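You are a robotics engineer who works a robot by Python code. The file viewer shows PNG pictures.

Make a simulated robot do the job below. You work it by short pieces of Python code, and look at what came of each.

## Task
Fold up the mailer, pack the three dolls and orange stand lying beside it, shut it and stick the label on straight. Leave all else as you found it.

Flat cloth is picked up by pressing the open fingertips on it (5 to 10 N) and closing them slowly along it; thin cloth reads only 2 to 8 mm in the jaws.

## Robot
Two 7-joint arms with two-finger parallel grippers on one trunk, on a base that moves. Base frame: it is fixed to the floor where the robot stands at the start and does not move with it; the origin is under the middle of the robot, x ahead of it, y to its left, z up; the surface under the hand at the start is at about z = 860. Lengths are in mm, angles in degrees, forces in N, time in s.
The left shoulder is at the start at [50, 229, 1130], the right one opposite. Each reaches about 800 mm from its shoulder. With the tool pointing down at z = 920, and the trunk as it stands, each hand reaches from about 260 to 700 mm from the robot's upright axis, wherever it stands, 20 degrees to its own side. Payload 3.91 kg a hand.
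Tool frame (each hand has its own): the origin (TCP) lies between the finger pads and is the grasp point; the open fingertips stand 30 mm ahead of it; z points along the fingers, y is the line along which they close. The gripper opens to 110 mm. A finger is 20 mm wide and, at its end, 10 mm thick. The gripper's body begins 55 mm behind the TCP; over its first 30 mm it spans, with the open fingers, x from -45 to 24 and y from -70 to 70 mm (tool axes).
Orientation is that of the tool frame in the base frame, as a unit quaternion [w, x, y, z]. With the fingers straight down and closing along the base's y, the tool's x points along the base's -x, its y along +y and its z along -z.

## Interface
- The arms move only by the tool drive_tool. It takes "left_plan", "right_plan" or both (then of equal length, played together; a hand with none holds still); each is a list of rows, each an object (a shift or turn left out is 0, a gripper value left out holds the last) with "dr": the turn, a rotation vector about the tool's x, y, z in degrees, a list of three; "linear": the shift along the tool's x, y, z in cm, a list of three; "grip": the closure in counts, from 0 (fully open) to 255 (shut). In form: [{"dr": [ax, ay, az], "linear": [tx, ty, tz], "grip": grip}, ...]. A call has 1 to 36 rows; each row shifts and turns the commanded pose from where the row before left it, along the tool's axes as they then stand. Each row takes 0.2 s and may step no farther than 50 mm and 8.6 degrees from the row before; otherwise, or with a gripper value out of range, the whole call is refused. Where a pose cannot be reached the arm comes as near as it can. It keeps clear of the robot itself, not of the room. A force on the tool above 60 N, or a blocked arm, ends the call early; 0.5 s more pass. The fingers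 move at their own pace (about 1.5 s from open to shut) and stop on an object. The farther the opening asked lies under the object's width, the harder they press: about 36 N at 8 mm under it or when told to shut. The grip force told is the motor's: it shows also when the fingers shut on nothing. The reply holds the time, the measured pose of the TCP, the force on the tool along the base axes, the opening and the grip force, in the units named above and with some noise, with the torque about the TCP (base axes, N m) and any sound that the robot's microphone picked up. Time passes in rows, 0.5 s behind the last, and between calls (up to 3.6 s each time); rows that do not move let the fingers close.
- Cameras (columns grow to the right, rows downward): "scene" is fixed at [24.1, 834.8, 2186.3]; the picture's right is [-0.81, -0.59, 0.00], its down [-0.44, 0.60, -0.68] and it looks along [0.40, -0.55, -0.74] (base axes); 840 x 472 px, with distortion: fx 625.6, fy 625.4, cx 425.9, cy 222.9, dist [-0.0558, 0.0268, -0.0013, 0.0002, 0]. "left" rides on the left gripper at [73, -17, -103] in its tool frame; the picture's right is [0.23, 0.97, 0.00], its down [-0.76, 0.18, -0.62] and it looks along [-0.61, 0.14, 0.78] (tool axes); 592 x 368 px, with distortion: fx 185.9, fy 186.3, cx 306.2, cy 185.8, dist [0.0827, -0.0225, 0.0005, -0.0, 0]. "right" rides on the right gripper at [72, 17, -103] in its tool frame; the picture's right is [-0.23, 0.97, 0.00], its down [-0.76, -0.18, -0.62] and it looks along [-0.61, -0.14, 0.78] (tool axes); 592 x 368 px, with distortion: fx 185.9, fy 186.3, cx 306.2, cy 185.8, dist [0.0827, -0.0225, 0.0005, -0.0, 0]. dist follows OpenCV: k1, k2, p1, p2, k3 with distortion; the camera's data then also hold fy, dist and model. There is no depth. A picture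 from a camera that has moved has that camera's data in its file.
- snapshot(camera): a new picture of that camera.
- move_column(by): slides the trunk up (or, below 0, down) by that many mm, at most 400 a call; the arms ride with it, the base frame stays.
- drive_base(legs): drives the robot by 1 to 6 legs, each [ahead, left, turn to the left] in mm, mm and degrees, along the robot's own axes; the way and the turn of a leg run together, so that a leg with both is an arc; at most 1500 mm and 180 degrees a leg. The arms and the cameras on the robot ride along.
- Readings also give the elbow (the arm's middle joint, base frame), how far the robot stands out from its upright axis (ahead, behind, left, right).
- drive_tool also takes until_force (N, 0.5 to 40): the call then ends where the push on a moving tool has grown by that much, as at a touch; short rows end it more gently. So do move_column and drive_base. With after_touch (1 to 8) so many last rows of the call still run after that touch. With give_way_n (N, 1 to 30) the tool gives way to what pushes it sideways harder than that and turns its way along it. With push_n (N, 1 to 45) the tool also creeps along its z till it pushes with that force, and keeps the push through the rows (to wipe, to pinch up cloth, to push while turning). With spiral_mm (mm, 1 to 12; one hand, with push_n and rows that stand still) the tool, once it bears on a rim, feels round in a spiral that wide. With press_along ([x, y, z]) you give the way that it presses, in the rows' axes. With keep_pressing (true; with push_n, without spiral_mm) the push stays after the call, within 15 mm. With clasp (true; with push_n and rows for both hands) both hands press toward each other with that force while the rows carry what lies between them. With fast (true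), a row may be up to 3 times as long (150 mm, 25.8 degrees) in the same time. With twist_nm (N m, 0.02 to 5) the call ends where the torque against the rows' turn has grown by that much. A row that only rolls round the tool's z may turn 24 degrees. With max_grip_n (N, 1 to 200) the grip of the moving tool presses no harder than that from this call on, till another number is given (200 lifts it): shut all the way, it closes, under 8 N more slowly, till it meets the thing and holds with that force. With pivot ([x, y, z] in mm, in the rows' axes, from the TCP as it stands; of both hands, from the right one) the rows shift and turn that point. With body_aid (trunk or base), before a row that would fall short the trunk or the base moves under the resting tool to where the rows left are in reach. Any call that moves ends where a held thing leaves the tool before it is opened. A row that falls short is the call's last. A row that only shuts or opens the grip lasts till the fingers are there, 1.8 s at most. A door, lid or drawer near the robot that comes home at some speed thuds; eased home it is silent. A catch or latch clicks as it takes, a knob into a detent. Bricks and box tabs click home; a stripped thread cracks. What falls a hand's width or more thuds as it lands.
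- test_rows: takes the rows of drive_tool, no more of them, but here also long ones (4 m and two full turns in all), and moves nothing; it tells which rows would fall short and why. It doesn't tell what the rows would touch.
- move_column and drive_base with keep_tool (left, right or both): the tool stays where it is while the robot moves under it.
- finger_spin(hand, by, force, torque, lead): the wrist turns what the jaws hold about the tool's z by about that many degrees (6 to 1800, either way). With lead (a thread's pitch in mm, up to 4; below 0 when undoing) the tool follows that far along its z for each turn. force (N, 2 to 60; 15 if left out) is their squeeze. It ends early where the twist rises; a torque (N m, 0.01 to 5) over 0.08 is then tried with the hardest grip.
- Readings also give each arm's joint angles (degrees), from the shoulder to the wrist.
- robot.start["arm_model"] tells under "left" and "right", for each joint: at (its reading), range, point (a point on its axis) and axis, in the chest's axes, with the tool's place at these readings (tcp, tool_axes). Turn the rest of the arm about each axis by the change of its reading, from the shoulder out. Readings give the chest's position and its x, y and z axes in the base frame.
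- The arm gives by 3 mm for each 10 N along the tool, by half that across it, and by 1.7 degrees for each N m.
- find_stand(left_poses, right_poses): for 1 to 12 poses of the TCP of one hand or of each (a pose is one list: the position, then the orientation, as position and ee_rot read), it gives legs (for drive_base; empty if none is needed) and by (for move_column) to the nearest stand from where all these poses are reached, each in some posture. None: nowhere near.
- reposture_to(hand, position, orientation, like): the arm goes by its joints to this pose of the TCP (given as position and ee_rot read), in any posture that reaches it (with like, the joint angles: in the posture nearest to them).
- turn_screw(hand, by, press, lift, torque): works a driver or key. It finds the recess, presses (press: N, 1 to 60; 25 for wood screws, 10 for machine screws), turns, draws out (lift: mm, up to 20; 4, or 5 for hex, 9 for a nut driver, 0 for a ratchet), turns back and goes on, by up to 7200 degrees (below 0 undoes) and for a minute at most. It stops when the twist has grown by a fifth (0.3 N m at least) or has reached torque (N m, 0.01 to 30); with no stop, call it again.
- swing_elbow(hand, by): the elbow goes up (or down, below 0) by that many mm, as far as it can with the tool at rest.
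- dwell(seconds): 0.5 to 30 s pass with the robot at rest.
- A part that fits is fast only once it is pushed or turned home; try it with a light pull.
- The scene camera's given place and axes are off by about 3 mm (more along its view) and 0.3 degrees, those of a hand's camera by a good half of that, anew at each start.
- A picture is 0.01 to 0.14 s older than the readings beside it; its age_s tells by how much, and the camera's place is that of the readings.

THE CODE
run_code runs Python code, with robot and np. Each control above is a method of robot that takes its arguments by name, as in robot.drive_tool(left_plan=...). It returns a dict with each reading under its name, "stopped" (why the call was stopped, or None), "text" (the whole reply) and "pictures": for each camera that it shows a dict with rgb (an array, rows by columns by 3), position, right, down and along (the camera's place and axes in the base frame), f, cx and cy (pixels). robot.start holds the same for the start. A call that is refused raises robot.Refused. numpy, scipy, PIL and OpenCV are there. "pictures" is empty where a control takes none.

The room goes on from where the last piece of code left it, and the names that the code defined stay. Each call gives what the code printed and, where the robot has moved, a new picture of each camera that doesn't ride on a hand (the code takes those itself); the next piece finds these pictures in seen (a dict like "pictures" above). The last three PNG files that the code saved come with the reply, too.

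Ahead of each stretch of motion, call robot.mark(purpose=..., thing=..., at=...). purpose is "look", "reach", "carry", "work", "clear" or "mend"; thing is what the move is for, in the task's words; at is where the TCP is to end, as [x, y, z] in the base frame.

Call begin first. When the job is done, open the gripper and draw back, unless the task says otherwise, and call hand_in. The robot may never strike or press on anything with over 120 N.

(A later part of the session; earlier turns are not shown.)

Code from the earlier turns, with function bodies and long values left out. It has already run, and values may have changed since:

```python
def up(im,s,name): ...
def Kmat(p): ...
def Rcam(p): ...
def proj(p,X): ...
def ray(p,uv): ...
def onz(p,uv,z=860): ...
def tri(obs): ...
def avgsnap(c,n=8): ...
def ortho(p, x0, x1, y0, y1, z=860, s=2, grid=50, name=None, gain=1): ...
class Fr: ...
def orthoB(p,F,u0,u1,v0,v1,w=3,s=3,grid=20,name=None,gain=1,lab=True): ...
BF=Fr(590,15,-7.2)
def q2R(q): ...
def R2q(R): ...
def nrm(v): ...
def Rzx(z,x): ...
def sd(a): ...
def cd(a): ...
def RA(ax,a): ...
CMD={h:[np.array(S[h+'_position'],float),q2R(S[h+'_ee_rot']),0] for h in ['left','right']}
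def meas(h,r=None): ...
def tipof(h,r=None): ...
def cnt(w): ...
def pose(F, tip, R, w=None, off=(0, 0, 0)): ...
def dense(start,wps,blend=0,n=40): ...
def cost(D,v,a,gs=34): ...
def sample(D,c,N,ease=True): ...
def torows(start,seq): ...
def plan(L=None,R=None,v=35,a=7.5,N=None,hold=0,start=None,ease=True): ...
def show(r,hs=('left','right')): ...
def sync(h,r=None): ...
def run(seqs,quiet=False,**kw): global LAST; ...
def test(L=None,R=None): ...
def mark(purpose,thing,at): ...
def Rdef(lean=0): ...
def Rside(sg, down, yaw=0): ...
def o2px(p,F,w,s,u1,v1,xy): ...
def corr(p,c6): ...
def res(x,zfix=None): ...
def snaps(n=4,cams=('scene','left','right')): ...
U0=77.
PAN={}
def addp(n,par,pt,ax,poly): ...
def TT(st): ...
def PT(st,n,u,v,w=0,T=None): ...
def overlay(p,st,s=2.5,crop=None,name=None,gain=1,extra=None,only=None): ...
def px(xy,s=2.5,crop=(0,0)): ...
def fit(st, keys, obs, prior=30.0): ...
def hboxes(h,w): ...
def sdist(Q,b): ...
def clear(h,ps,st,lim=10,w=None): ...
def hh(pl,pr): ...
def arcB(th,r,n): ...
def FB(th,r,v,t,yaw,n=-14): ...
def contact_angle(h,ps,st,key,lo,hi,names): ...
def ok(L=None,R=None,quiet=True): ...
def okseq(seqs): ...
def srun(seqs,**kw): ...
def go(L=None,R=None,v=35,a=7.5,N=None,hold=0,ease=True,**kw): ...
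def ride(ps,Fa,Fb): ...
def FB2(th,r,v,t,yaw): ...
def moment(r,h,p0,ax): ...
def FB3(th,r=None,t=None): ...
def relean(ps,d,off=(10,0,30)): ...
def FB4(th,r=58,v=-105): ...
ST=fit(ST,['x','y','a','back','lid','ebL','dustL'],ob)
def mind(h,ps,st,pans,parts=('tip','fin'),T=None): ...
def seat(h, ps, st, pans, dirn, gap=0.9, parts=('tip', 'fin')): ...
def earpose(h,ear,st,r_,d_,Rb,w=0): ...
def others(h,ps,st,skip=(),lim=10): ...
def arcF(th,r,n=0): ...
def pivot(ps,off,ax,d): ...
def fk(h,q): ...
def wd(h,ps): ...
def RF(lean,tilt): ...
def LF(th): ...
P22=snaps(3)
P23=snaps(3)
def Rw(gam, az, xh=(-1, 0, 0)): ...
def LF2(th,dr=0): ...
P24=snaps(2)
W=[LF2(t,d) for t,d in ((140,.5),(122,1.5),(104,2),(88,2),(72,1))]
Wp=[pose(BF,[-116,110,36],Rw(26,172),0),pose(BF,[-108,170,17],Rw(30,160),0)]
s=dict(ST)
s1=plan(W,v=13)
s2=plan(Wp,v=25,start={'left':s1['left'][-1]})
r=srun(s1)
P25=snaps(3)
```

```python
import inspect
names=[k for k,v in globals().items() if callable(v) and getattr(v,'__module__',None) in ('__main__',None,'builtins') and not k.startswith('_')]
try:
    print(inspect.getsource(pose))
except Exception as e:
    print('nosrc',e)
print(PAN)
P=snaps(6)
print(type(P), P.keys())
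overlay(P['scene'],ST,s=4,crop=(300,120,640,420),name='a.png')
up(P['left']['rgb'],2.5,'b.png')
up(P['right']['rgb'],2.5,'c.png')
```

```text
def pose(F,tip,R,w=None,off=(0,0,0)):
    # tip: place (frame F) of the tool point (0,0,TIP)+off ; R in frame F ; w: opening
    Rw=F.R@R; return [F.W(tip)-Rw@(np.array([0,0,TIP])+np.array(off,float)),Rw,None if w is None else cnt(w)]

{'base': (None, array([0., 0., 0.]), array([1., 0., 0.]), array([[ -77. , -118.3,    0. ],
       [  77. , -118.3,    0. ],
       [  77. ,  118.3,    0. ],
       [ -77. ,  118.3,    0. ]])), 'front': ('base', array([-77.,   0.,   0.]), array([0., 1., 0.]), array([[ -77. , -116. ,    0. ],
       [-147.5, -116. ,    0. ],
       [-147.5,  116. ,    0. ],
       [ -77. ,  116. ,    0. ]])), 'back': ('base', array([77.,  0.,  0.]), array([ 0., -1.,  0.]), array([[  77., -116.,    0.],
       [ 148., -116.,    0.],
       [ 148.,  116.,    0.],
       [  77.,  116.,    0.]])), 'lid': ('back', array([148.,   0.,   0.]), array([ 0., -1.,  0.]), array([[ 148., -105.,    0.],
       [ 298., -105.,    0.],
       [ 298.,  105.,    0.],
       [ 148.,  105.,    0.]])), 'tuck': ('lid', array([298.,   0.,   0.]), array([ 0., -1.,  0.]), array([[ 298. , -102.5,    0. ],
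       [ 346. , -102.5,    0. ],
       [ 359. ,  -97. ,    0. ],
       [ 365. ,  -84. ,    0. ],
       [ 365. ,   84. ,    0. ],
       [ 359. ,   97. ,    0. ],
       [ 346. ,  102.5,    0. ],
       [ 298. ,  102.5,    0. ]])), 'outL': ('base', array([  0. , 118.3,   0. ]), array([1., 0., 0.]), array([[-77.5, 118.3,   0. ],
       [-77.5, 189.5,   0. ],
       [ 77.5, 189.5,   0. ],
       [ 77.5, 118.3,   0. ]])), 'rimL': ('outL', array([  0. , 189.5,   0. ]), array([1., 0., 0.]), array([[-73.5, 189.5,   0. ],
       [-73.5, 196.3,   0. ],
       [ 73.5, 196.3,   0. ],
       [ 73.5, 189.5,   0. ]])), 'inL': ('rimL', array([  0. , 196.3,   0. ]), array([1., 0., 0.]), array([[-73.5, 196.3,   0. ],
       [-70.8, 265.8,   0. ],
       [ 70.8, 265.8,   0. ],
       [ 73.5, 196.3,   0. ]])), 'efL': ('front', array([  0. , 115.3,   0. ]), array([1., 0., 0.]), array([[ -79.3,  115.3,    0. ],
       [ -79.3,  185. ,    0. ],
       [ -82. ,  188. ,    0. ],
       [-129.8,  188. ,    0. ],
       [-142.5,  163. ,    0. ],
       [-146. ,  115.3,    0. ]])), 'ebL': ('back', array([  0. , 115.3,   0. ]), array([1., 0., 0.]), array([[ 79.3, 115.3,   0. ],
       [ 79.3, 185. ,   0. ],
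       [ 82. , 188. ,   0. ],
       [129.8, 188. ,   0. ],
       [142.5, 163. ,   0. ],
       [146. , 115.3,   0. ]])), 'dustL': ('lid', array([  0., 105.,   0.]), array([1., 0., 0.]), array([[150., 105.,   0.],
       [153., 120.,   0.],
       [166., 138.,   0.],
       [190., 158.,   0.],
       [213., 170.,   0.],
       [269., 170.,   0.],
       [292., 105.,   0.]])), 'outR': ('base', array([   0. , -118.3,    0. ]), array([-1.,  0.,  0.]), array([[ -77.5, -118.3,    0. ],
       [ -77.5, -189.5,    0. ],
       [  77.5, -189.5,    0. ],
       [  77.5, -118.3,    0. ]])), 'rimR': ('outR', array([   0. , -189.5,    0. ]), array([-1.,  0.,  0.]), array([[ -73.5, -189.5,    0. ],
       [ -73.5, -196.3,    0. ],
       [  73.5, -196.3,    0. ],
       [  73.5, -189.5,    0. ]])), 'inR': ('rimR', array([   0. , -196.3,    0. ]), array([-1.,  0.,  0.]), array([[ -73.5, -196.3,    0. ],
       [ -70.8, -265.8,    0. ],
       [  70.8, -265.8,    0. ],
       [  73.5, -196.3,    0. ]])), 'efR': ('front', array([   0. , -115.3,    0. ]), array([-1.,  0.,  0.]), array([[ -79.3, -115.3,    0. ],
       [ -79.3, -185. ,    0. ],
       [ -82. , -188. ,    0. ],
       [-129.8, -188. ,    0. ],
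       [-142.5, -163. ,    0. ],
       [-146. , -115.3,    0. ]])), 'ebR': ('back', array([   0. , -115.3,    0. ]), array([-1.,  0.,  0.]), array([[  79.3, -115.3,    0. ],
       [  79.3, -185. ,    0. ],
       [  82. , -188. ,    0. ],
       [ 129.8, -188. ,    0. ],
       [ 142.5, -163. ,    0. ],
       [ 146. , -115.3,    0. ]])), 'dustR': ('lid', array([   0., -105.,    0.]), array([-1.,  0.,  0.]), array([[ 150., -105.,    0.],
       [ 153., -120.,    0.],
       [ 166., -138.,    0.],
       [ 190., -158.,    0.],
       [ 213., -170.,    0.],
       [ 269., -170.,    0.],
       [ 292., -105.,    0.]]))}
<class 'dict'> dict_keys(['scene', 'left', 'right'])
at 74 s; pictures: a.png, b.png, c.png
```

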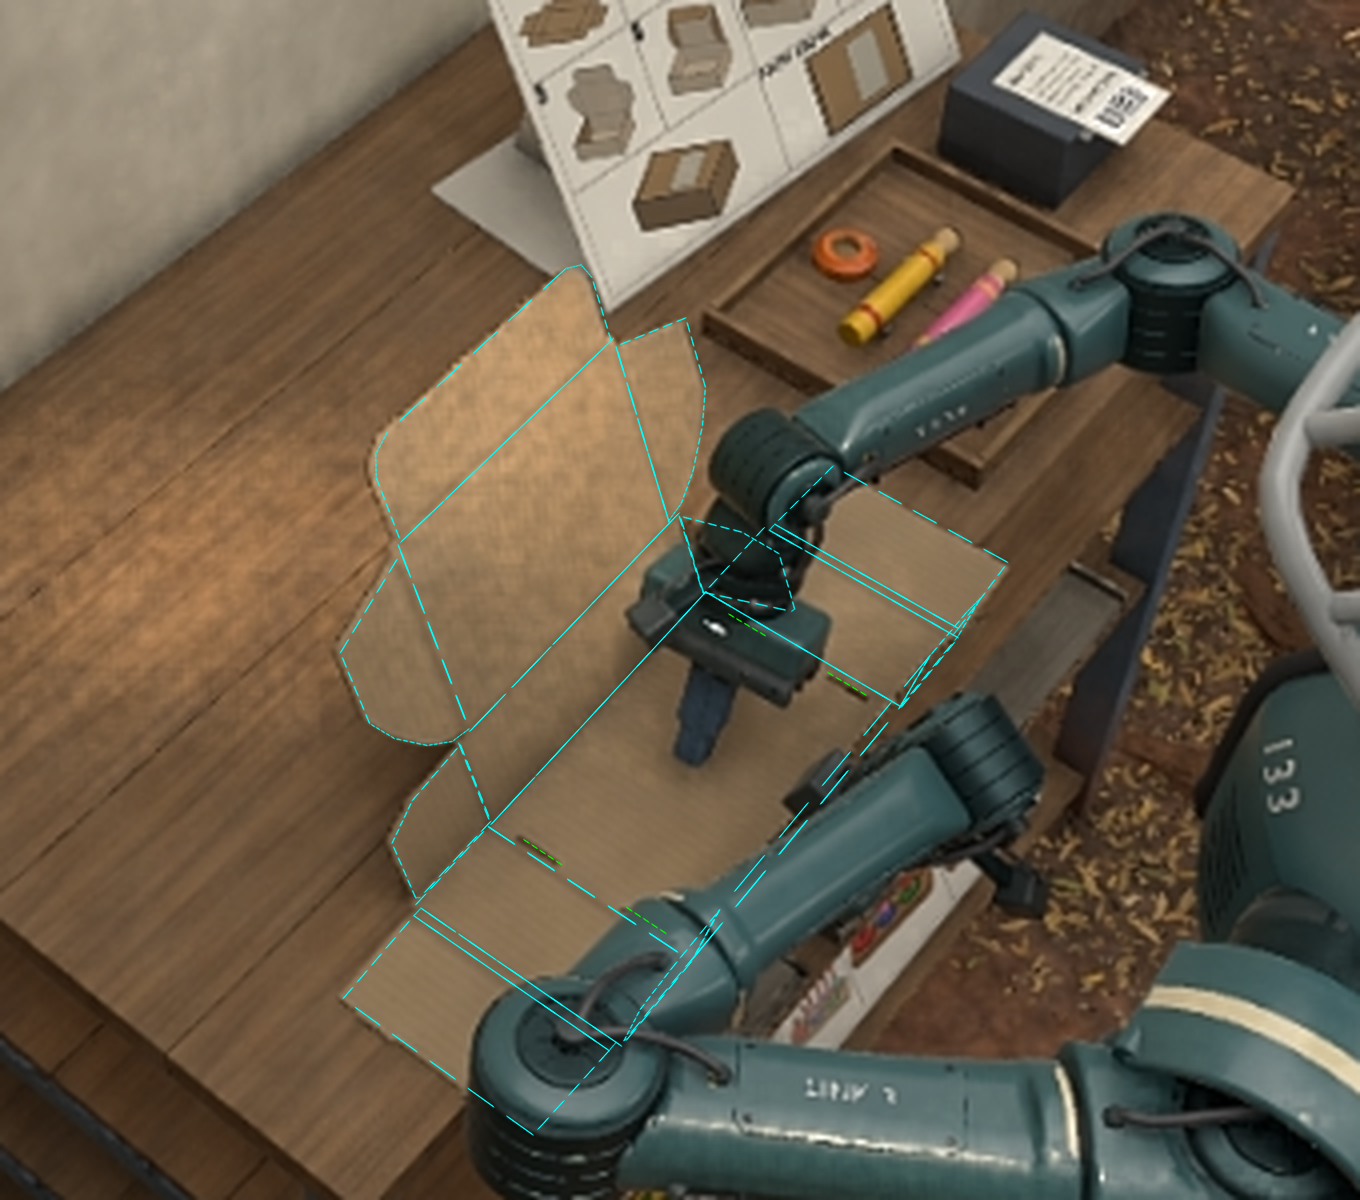

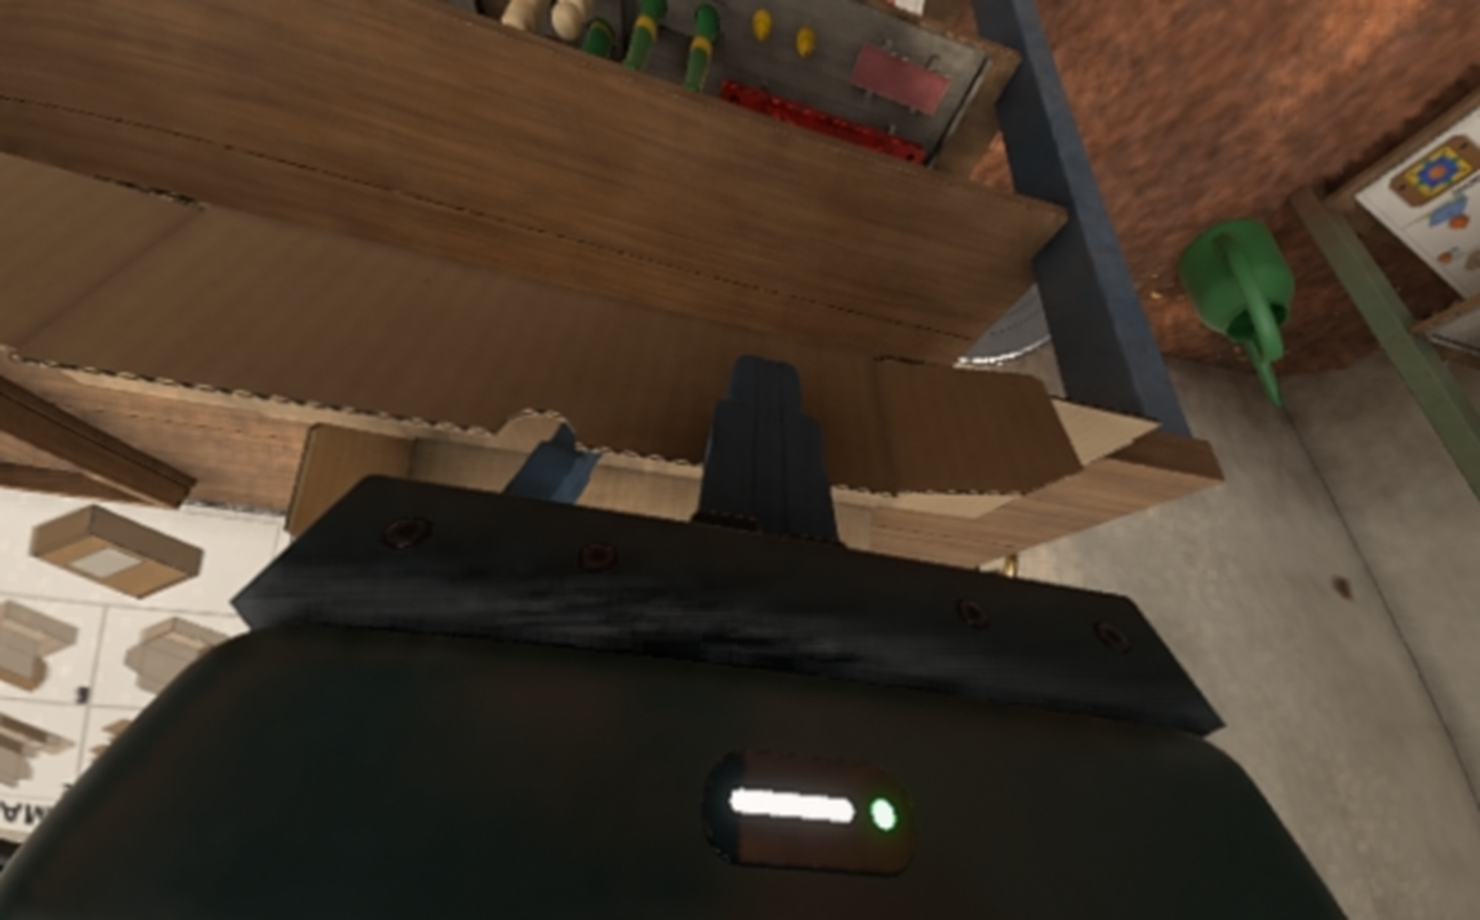

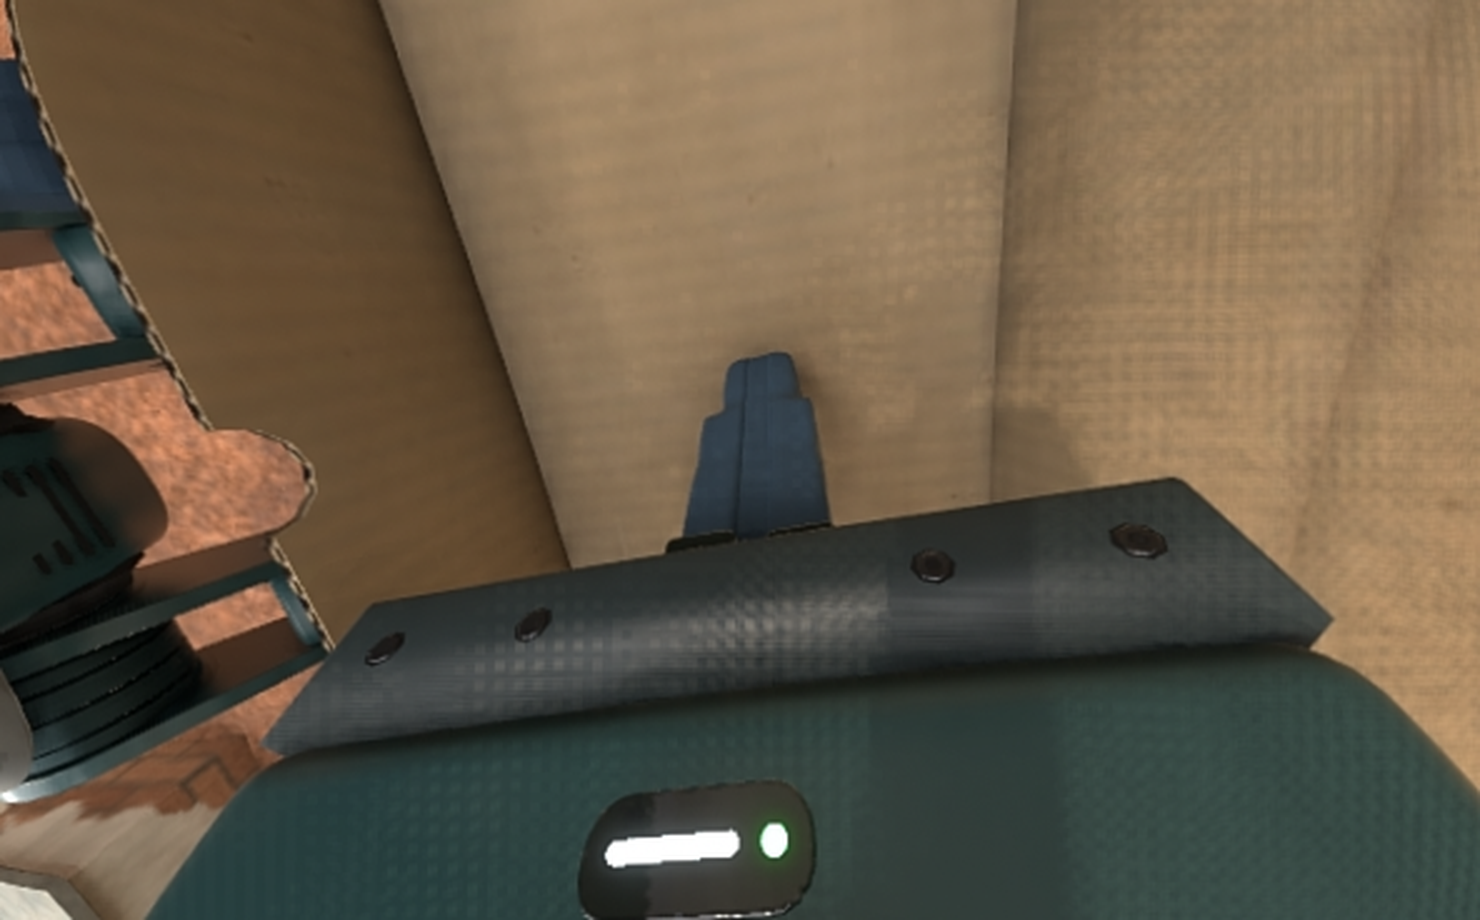

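```python
def Rab(a,b,yaw=0):
    # wrist lies toward (a,b,1) in box axes
    return Rw(np.degrees(np.arctan(np.hypot(a,b))),np.degrees(np.arctan2(b,a)),(-cd(yaw),-sd(yaw),0))
def S_(**k): s=dict(ST); s.update(k); return s
RH=[*meas('right'),255]
print('front ear')
FE=[]
for ph,om,a,b in [(-8,80,-.3,.35),(0,82,-.3,.35),(15,90,-.3,.35),(30,90,-.3,.4),(50,89,-.25,.45),(70,88,-.15,.5),(90,88,0,.55),(110,88,.1,.6),(130,88,.2,.65),(145,88,.25,.7),(157,88,.28,.7)]:
    st=S_(front=om,efL=ph); ps,d=earpose('left','efL',st,18,55,Rab(a,b)); FE.append(ps)
    print(ph,BF.B(ps[0]+30*ps[1][:,2]).round(0),d[1:],'wd',wd('left',ps),others('left',ps,st,('efL',),12),hh(ps,RH)[0])
print('rear ear')
BE=[]
for ph,om,a,b in [(-6,70,.1,1.2),(0,74,.1,1.2),(5,90,.1,1.2),(15,92,.08,1.2),(30,91,0,1.15),(50,89,-.1,1.05),(70,88,-.2,.95),(90,88,-.3,.85),(110,88,-.4,.8),(130,88,-.5,.75),(145,88,-.55,.75),(157,88,-.55,.75)]:
    st=S_(back=om,ebL=ph,efL=85); ps,d=earpose('left','ebL',st,20,55,Rab(a,b)); BE.append(ps)
    print(ph,BF.B(ps[0]+30*ps[1][:,2]).round(0),d[1:],'wd',wd('left',ps),others('left',ps,st,('ebL',),12),hh(ps,RH)[0])
```

```text
front ear
-8 [-100.  168.   16.] ('tip+', 'efL', (-94, 179)) wd 263 [] (130.0, 'body', 'cam')
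0 [-91. 170.  18.] ('tip+', 'efL', (-94, 179)) wd 272 [] (124.1, 'body', 'cam')
15 [-74. 172.  20.] ('tip-', 'efL', (-102, 163)) wd 288 [] (113.2, 'body', 'cam')
30 [-61. 170.  20.] ('tip-', 'efL', (-102, 167)) wd 304 [] (106.9, 'body', 'cam')
50 [-44. 161.  20.] ('tip-', 'efL', (-102, 171)) wd 330 [] (92.5, 'body', 'cam')
70 [-30. 146.  21.] ('tip-', 'efL', (-102, 175)) wd 362 [] (74.3, 'body', 'cam')
90 [-23. 125.  22.] ('tip-', 'efL', (-102, 163)) wd 396 [] (56.4, 'body', 'cam')
110 [-22. 107.  22.] ('tip-', 'efL', (-102, 167)) wd 415 [] (43.3, 'body', 'cam')
130 [-28.  89.  22.] ('tip-', 'efL', (-102, 167)) wd 427 [] (31.7, 'body', 'cam')
145 [-36.  77.  21.] ('tip-', 'efL', (-102, 171)) wd 426 [] (25.4, 'body', 'cam')
157 [-46.  69.  21.] ('tip-', 'efL', (-102, 171)) wd 422 [] (19.5, 'body', 'cam')
rear ear
-6 [112. 168.  11.] ('fin-', 'ebL', (129, 188)) wd 571 [(2.6, 'tip+', 'table'), (9.6, 'body', 'table'), (10.2, 'tip-', 'table')] (148.9, 'body', 'cam')
0 [101. 170.  16.] ('fin-', 'ebL', (129, 188)) wd 561 [(7.8, 'tip+', 'table')] (146.8, 'body', 'cam')
5 [ 83. 171.  22.] ('tip-', 'ebL', (103, 167)) wd 543 [] (142.0, 'body', 'cam')
15 [ 73. 171.  22.] ('tip-', 'ebL', (107, 167)) wd 531 [] (140.2, 'body', 'cam')
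30 [ 60. 169.  22.] ('tip-', 'ebL', (103, 171)) wd 506 [] (134.4, 'body', 'cam')
50 [ 43. 160.  22.] ('tip-', 'ebL', (103, 175)) wd 470 [] (120.0, 'body', 'cam')
70 [ 30. 145.  23.] ('tip-', 'ebL', (103, 175)) wd 434 [] (99.8, 'body', 'cam')
90 [ 23. 125.  24.] ('tip-', 'ebL', (103, 175)) wd 402 [] (74.2, 'body', 'cam')
110 [ 23. 105.  24.] ('tip-', 'ebL', (107, 167)) wd 382 [(11.6, 'fin-', 'efL', (-129, 188))] (51.9, 'body', 'cam')
130 [29. 87. 23.] ('tip-', 'ebL', (107, 171)) wd 370 [(10.9, 'fin+', 'efL', (-129, 188)), (10.9, 'fin-', 'efL', (-129, 188)), (11.8, 'body', 'efL', (-134, 178))] (31.1, 'body', 'cam')
145 [37. 77. 23.] ('tip-', 'ebL', (107, 171)) wd 370 [(5.2, 'body', 'efL', (-131, 184))] (22.0, 'body', 'cam')
157 [48. 68. 23.] ('tip-', 'ebL', (107, 171)) wd 381 [(7.1, 'cam', 'efL', (-145, 119)), (7.3, 'cam', 'front', (-147, 116)), (8.9, 'body', 'efL', (-129, 188))] (15.1, 'body', 'cam')
at 74 s; pictures: none, as the robot has not moved
```

```python
for ph in (130,155):
    st=S_(back=88,ebL=ph,efL=85,front=79)
    for a in (-.25,-.35,-.45):
        for b in (.4,.55,.7):
            ps,d=earpose('left','ebL',st,19,55,Rab(a,b))
            print(ph,a,b,d[1:],others('left',ps,st,('ebL',),25)[:2],hh(ps,RH)[0])
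```

```text
130 -0.25 0.4 ('tip-', 'ebL', (103, 171)) [(16.3, 'tip+', 'base', (19, 97)), (17.2, 'tip+', 'table')] (9.4, 'body', 'cam')
130 -0.25 0.55 ('tip-', 'ebL', (103, 171)) [(15.3, 'tip+', 'base', (19, 97)), (16.2, 'tip+', 'table')] (20.9, 'body', 'cam')
130 -0.25 0.7 ('tip-', 'ebL', (103, 167)) [(14.5, 'tip+', 'base', (19, 97)), (15.4, 'tip+', 'table')] (30.3, 'body', 'cam')
130 -0.35 0.4 ('tip-', 'ebL', (103, 171)) [(15.1, 'fin+', 'efL', (-129, 188)), (15.6, 'tip+', 'base', (19, 97))] (9.9, 'body', 'cam')
130 -0.35 0.55 ('tip-', 'ebL', (103, 171)) [(14.7, 'tip+', 'base', (19, 97)), (15.5, 'tip+', 'table')] (21.0, 'body', 'cam')
130 -0.35 0.7 ('tip-', 'ebL', (103, 167)) [(14.0, 'tip+', 'base', (19, 97)), (14.8, 'tip+', 'table')] (29.8, 'body', 'cam')
130 -0.45 0.4 ('tip-', 'ebL', (103, 171)) [(9.9, 'fin+', 'efL', (-129, 188)), (12.7, 'body', 'efL', (-136, 174))] (10.5, 'body', 'cam')
130 -0.45 0.55 ('tip-', 'ebL', (103, 171)) [(10.9, 'fin+', 'efL', (-129, 188)), (12.4, 'fin-', 'efL', (-129, 188))] (20.9, 'body', 'cam')
130 -0.45 0.7 ('tip-', 'ebL', (103, 167)) [(12.2, 'fin+', 'efL', (-129, 188)), (12.2, 'fin-', 'efL', (-129, 188))] (29.2, 'body', 'cam')
155 -0.25 0.4 ('tip-', 'ebL', (103, 175)) [(12.5, 'motor', 'dustL', (174, 133)), (14.0, 'motor', 'lid', (183, 105))] (-3.6, 'body', 'cam')
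155 -0.25 0.55 ('tip-', 'ebL', (103, 175)) [(10.1, 'motor', 'dustL', (167, 139)), (12.6, 'motor', 'lid', (183, 105))] (5.2, 'body', 'cam')
155 -0.25 0.7 ('tip-', 'ebL', (103, 171)) [(9.1, 'motor', 'dustL', (164, 136)), (12.0, 'motor', 'lid', (185, 105))] (15.4, 'body', 'cam')
155 -0.35 0.4 ('tip-', 'ebL', (103, 175)) [(15.2, 'tip+', 'base', (35, 81)), (16.0, 'tip+', 'table')] (-4.6, 'body', 'cam')
155 -0.35 0.55 ('tip-', 'ebL', (103, 171)) [(14.1, 'tip+', 'base', (35, 77)), (15.0, 'tip+', 'table')] (4.0, 'body', 'cam')
155 -0.35 0.7 ('tip-', 'ebL', (103, 171)) [(13.3, 'tip+', 'base', (35, 77)), (14.2, 'tip+', 'table')] (14.3, 'body', 'cam')
155 -0.45 0.4 ('tip-', 'ebL', (103, 175)) [(11.0, 'body', 'efL', (-129, 188)), (14.5, 'tip+', 'base', (35, 77))] (-3.6, 'body', 'cam')
155 -0.45 0.55 ('tip-', 'ebL', (103, 171)) [(10.9, 'body', 'efL', (-129, 188)), (13.6, 'tip+', 'base', (35, 77))] (4.6, 'body', 'cam')
155 -0.45 0.7 ('tip-', 'ebL', (103, 171)) [(11.5, 'body', 'efL', (-129, 188)), (12.9, 'tip+', 'base', (35, 77))] (14.2, 'body', 'cam')
at 74 s; pictures: none, as the robot has not moved
```

```python
def chk(h,seq,st,lim=6,skip=()):
    worst=[]
    for i,ps in enumerate(seq):
        o=others(h,ps,st,skip,lim)
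        if o: worst.append((i,o[0]))
    return worst
app=[pose(BF,(-105,125,27),Rab(-.36,.2),0),FE[0]]
s1=plan(L=app,v=28,a=7)
print(len(s1['left']),chk('left',s1['left'],ST,8),[wd('left',p) for p in s1['left']])
back=[]
for ph,om,a,b in [(140,88,.25,.7),(115,88,.12,.62),(92,87,0,.6),(72,86,-.05,.65)]:
    st=S_(front=om,efL=ph); ps,d=earpose('left','efL',st,18,56,Rab(a,b)); back.append(ps)
s2=plan(L=FE[1:],v=13,a=6,start={'left':FE[0]})
s3=plan(L=back,v=22,a=7,start={'left':FE[-1]})
print(len(s2['left']),len(s3['left']))
seq={'left':s1['left']+s2['left']+[s2['left'][-1]]+s3['left']}
print(okseq(seq))
mark('reach','left front ear of the mailer',FE[0][0])
r=srun(s1)
P=snaps(3,('left',))
overlay(P['left'],ST,s=2.5,name='b.png')
```

```text
6 [(0, (7.3, 'tip+', 'front', (-123, 76)))] [247, 239, 237, 244, 256, 263]
15 6
True
t 75.8 stopped: None {}
left tipB [-100.1  169.8   15.6] err [-0.3  1.9 -0.5] rot 0.3 F [-0.9, 0.5, 0.8] w 0.1 gf 27.6 q [87.5, 76.9, -99.4, 136.8, -103.6, 57.8, -119.7]
right tipB [ 5.7 -0.6  3.6] err [ 2.9  1.3 11.1] rot 1.2 F [-0.7, -2.2, 20.4] w 0.0 gf 27.8 q [79.2, 19.3, -85.5, 90.2, -93.4, 74.0, -23.1]
  > left joints allow a turn about the tool's z of: [50.0, -290.0]
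at 76 s; pictures: scene, b.png
```

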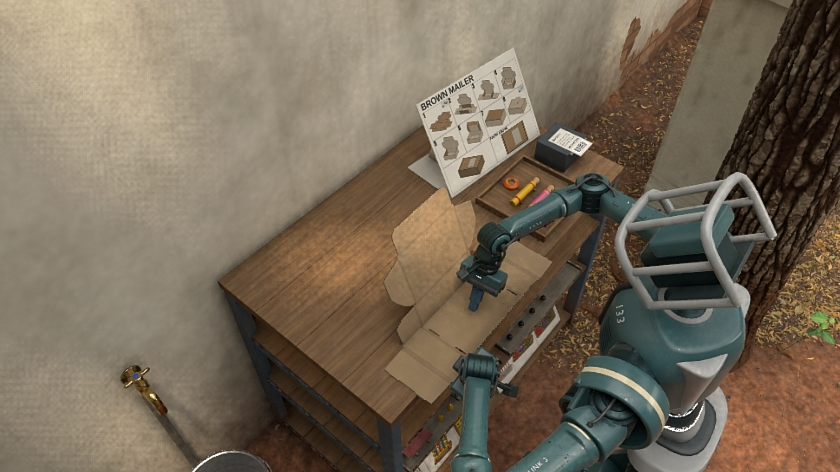

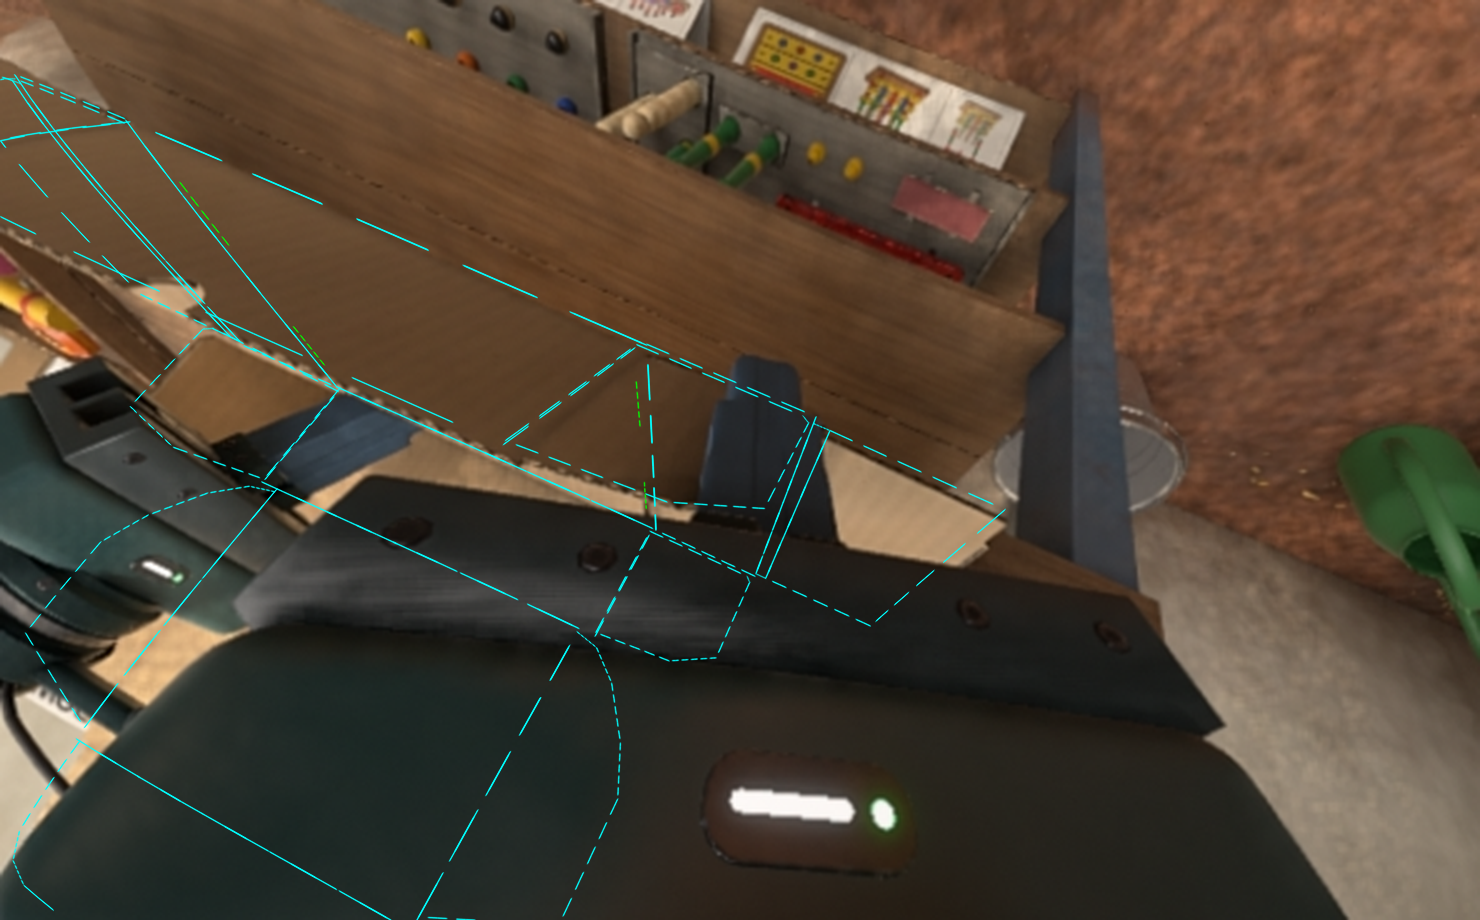

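```python
mark('work','left front ear of the mailer',back[-1][0])
r=srun({'left':s2['left']+[s2['left'][-1]]+s3['left']})
ST['efL']=85
P=snaps(4)
overlay(P['scene'],ST,s=5,crop=(320,180,600,420),name='a.png')
overlay(P['left'],ST,s=2.5,name='b.png')
overlay(P['right'],ST,s=2.5,name='c.png')
```

```text
t 80.6 stopped: None {}
left tipB [-30.8 146.4  24.5] err [-2.1  3.2  1.2] rot 0.1 F [0.1, -0.2, -0.2] w 0.1 gf 28.2 q [83.6, 63.5, -94.2, 108.8, -70.7, 58.3, -145.0]
right tipB [ 5.7 -0.6  3.6] err [ 2.9  1.3 11.1] rot 1.2 F [0.0, -1.2, 21.3] w 0.0 gf 27.8 q [78.6, 19.3, -85.9, 89.9, -93.9, 73.4, -23.3]
  > left joints allow a turn about the tool's z of: [30.0, -330.0]
at 81 s; pictures: scene, a.png, b.png, c.png
```

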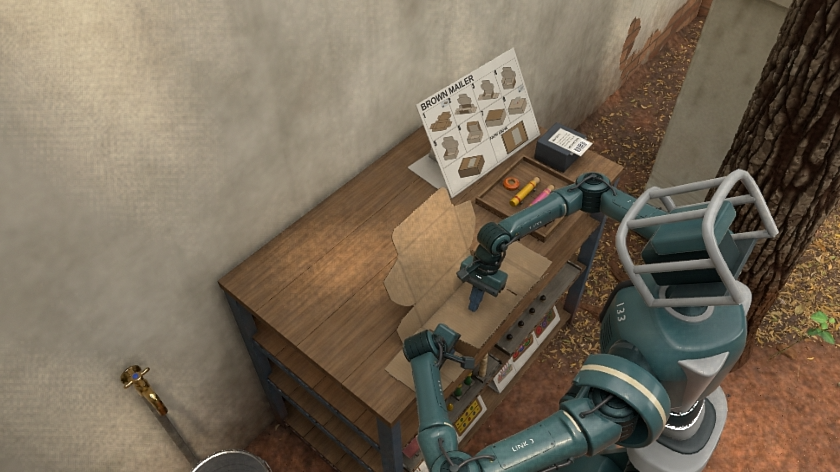

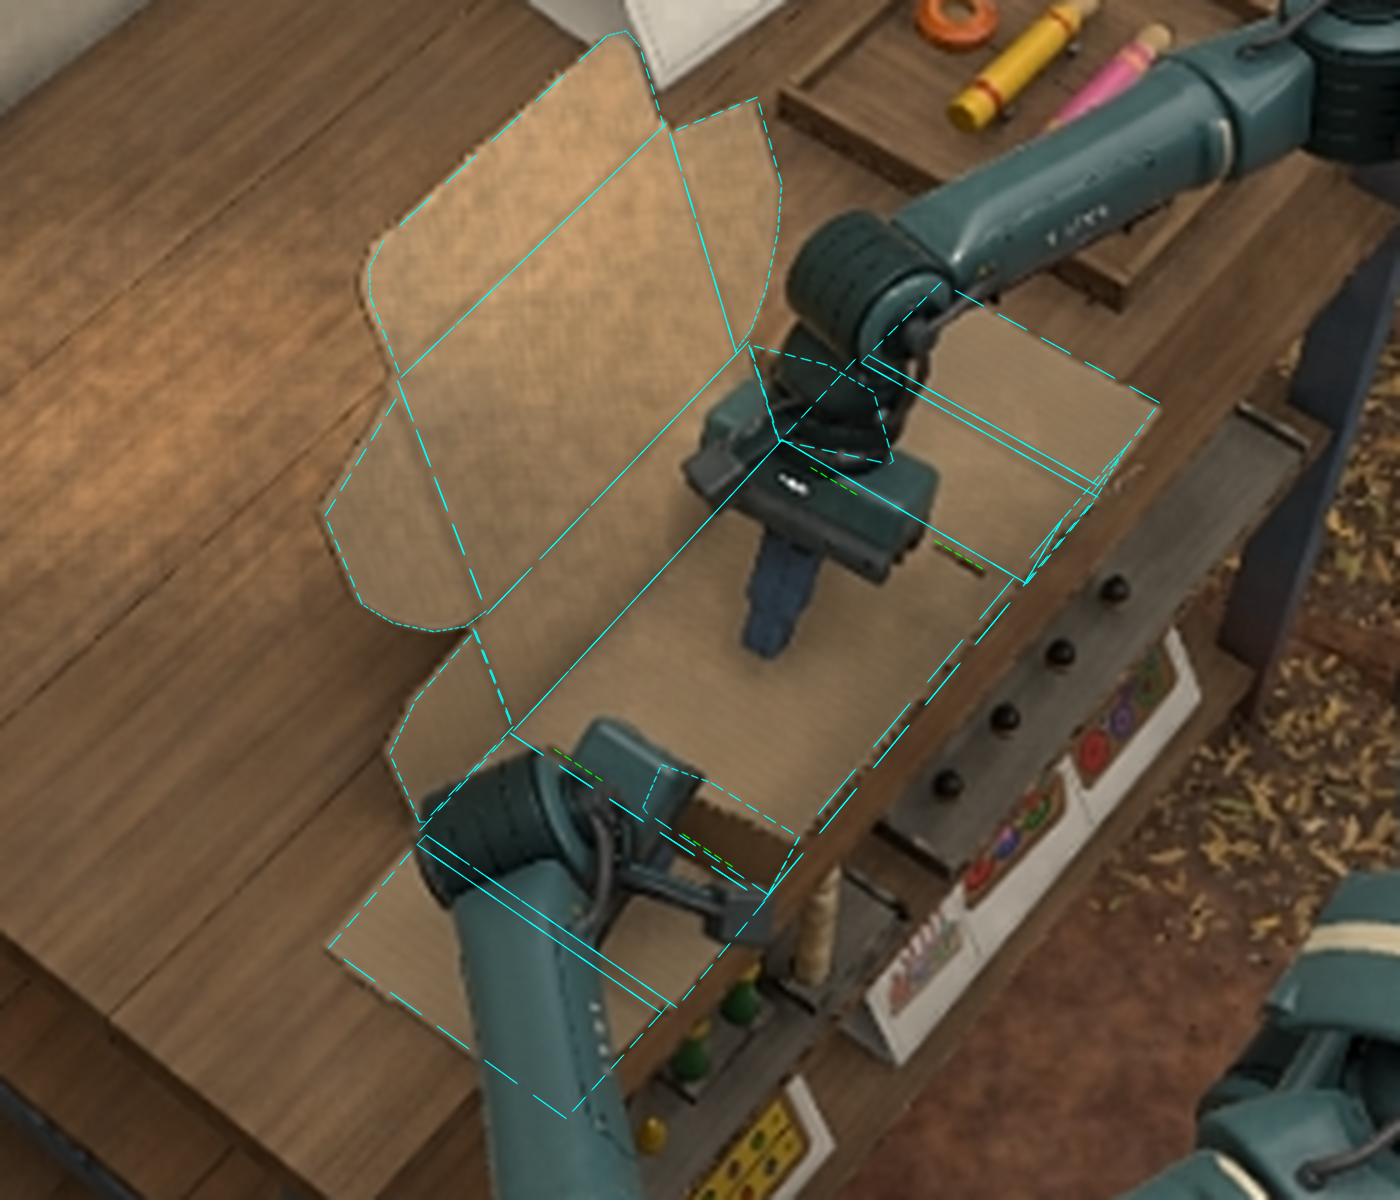

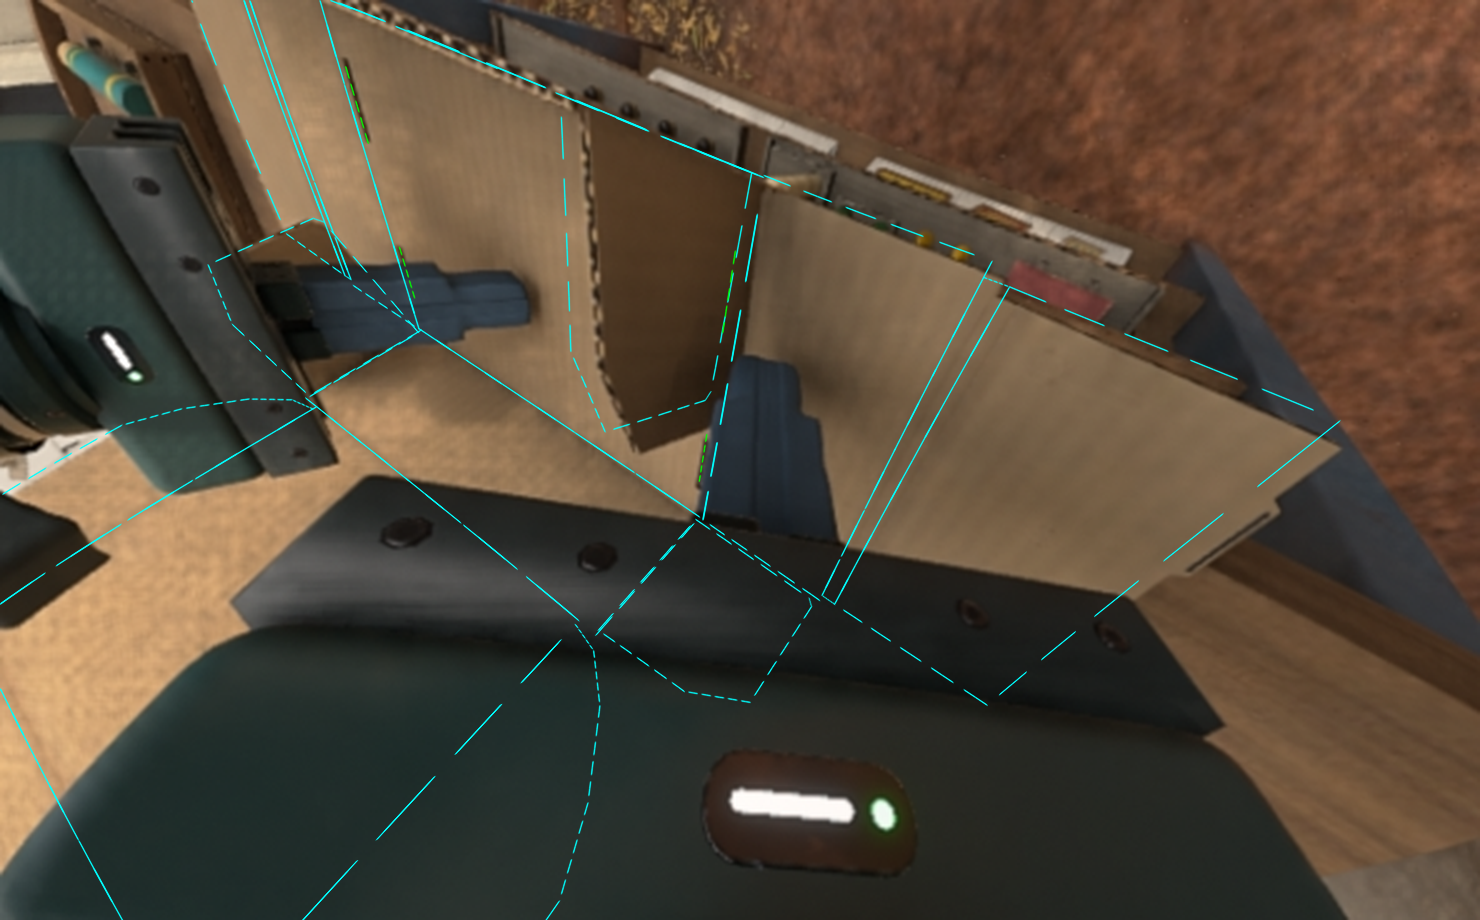

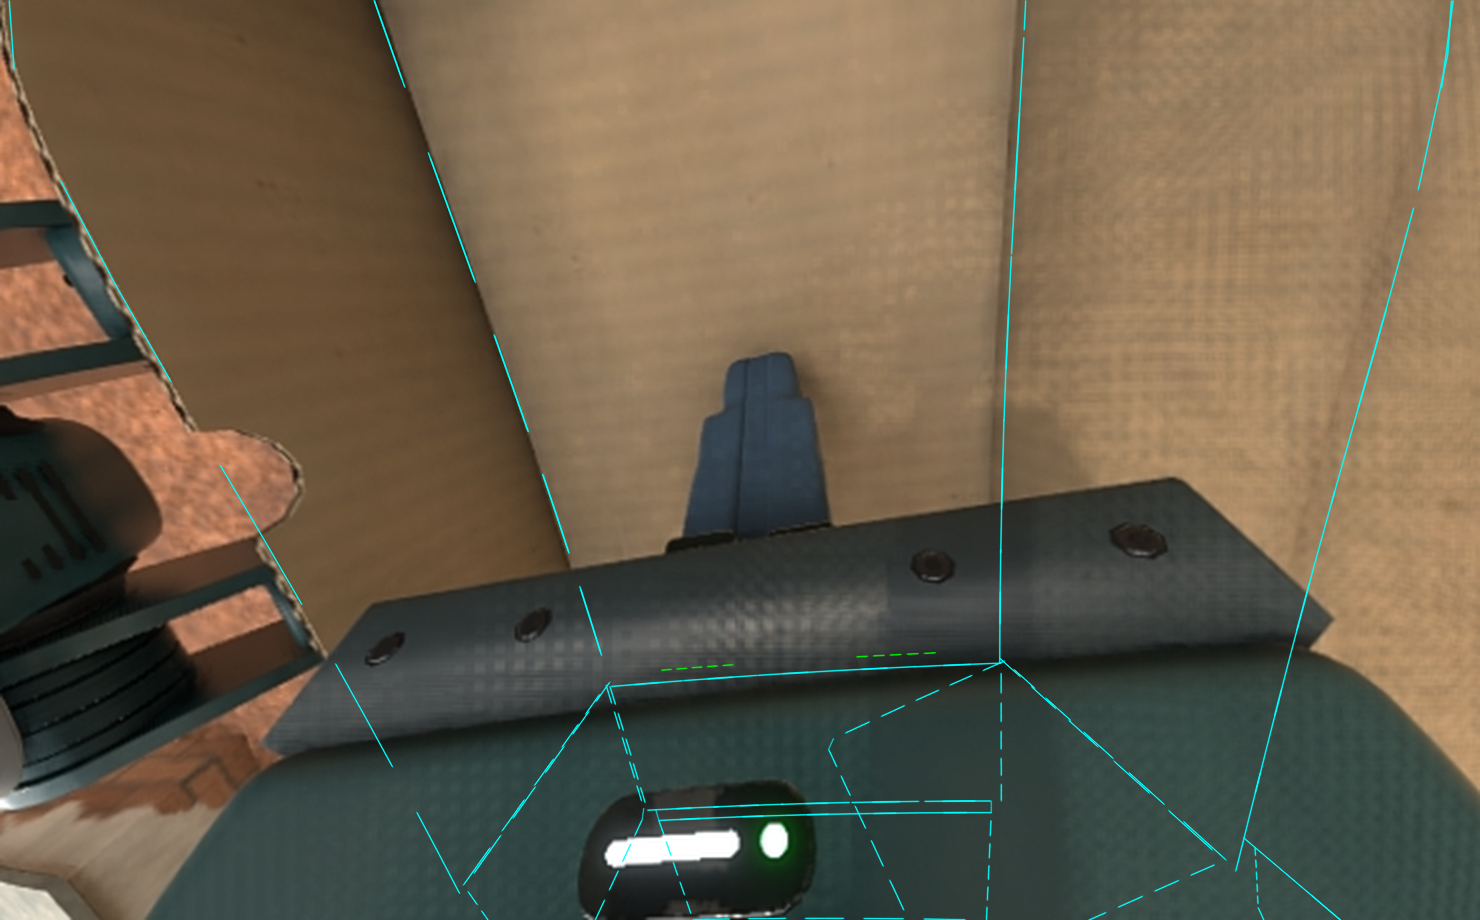

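```python
L=P['left']; Sx=P['scene']; Rr=P['right']
cs=(320,180)
obs=[(L,'outL',-77.5,118.3,px((762,190))),(L,'inL',-70.8,265.8,px((1340,449))),(L,'efL',-146,115.3,px((583,108))),(L,'efL',-129.8,188,px((637,451))),(L,'efL',-142.5,163,px((600,370))),
(Sx,'inL',70.8,265.8,px((327,950),5,cs)),(Sx,'inR',-70.8,-265.8,px((1160,407),5,cs)),(Sx,'dustL',269,170,px((320,516),5,cs)),(Sx,'dustR',269,-170,px((757,98),5,cs)),(Sx,'ebL',129.8,188,px((386,752),5,cs)),(Sx,'efL',-146,115.3,px((797,840),5,cs))]
st=fit(ST,['x','y','a','front','efL','back','outL'],obs)
print(L['position'],L.get('age_s'))
overlay(L,st,s=2.5,name='b.png')
```

```text
{'x': 456.0, 'y': 35.4, 'a': -2.4, 'front': 77.5, 'efL': 76.5, 'back': 69.8, 'outL': 0.4} res [ 3.9 -0.1  0.1 -0.3 -2.3 -0.2 -0.2  1.6 -0.2  0.1 -1.7 -1.2 -0.2  0.3 -0.1 -0.4  0.4  0.2 -0.8 -0.  -0.9  0.4]
[ 356.22  241.4  1004.13] 0.028
at 81 s; pictures: b.png
```

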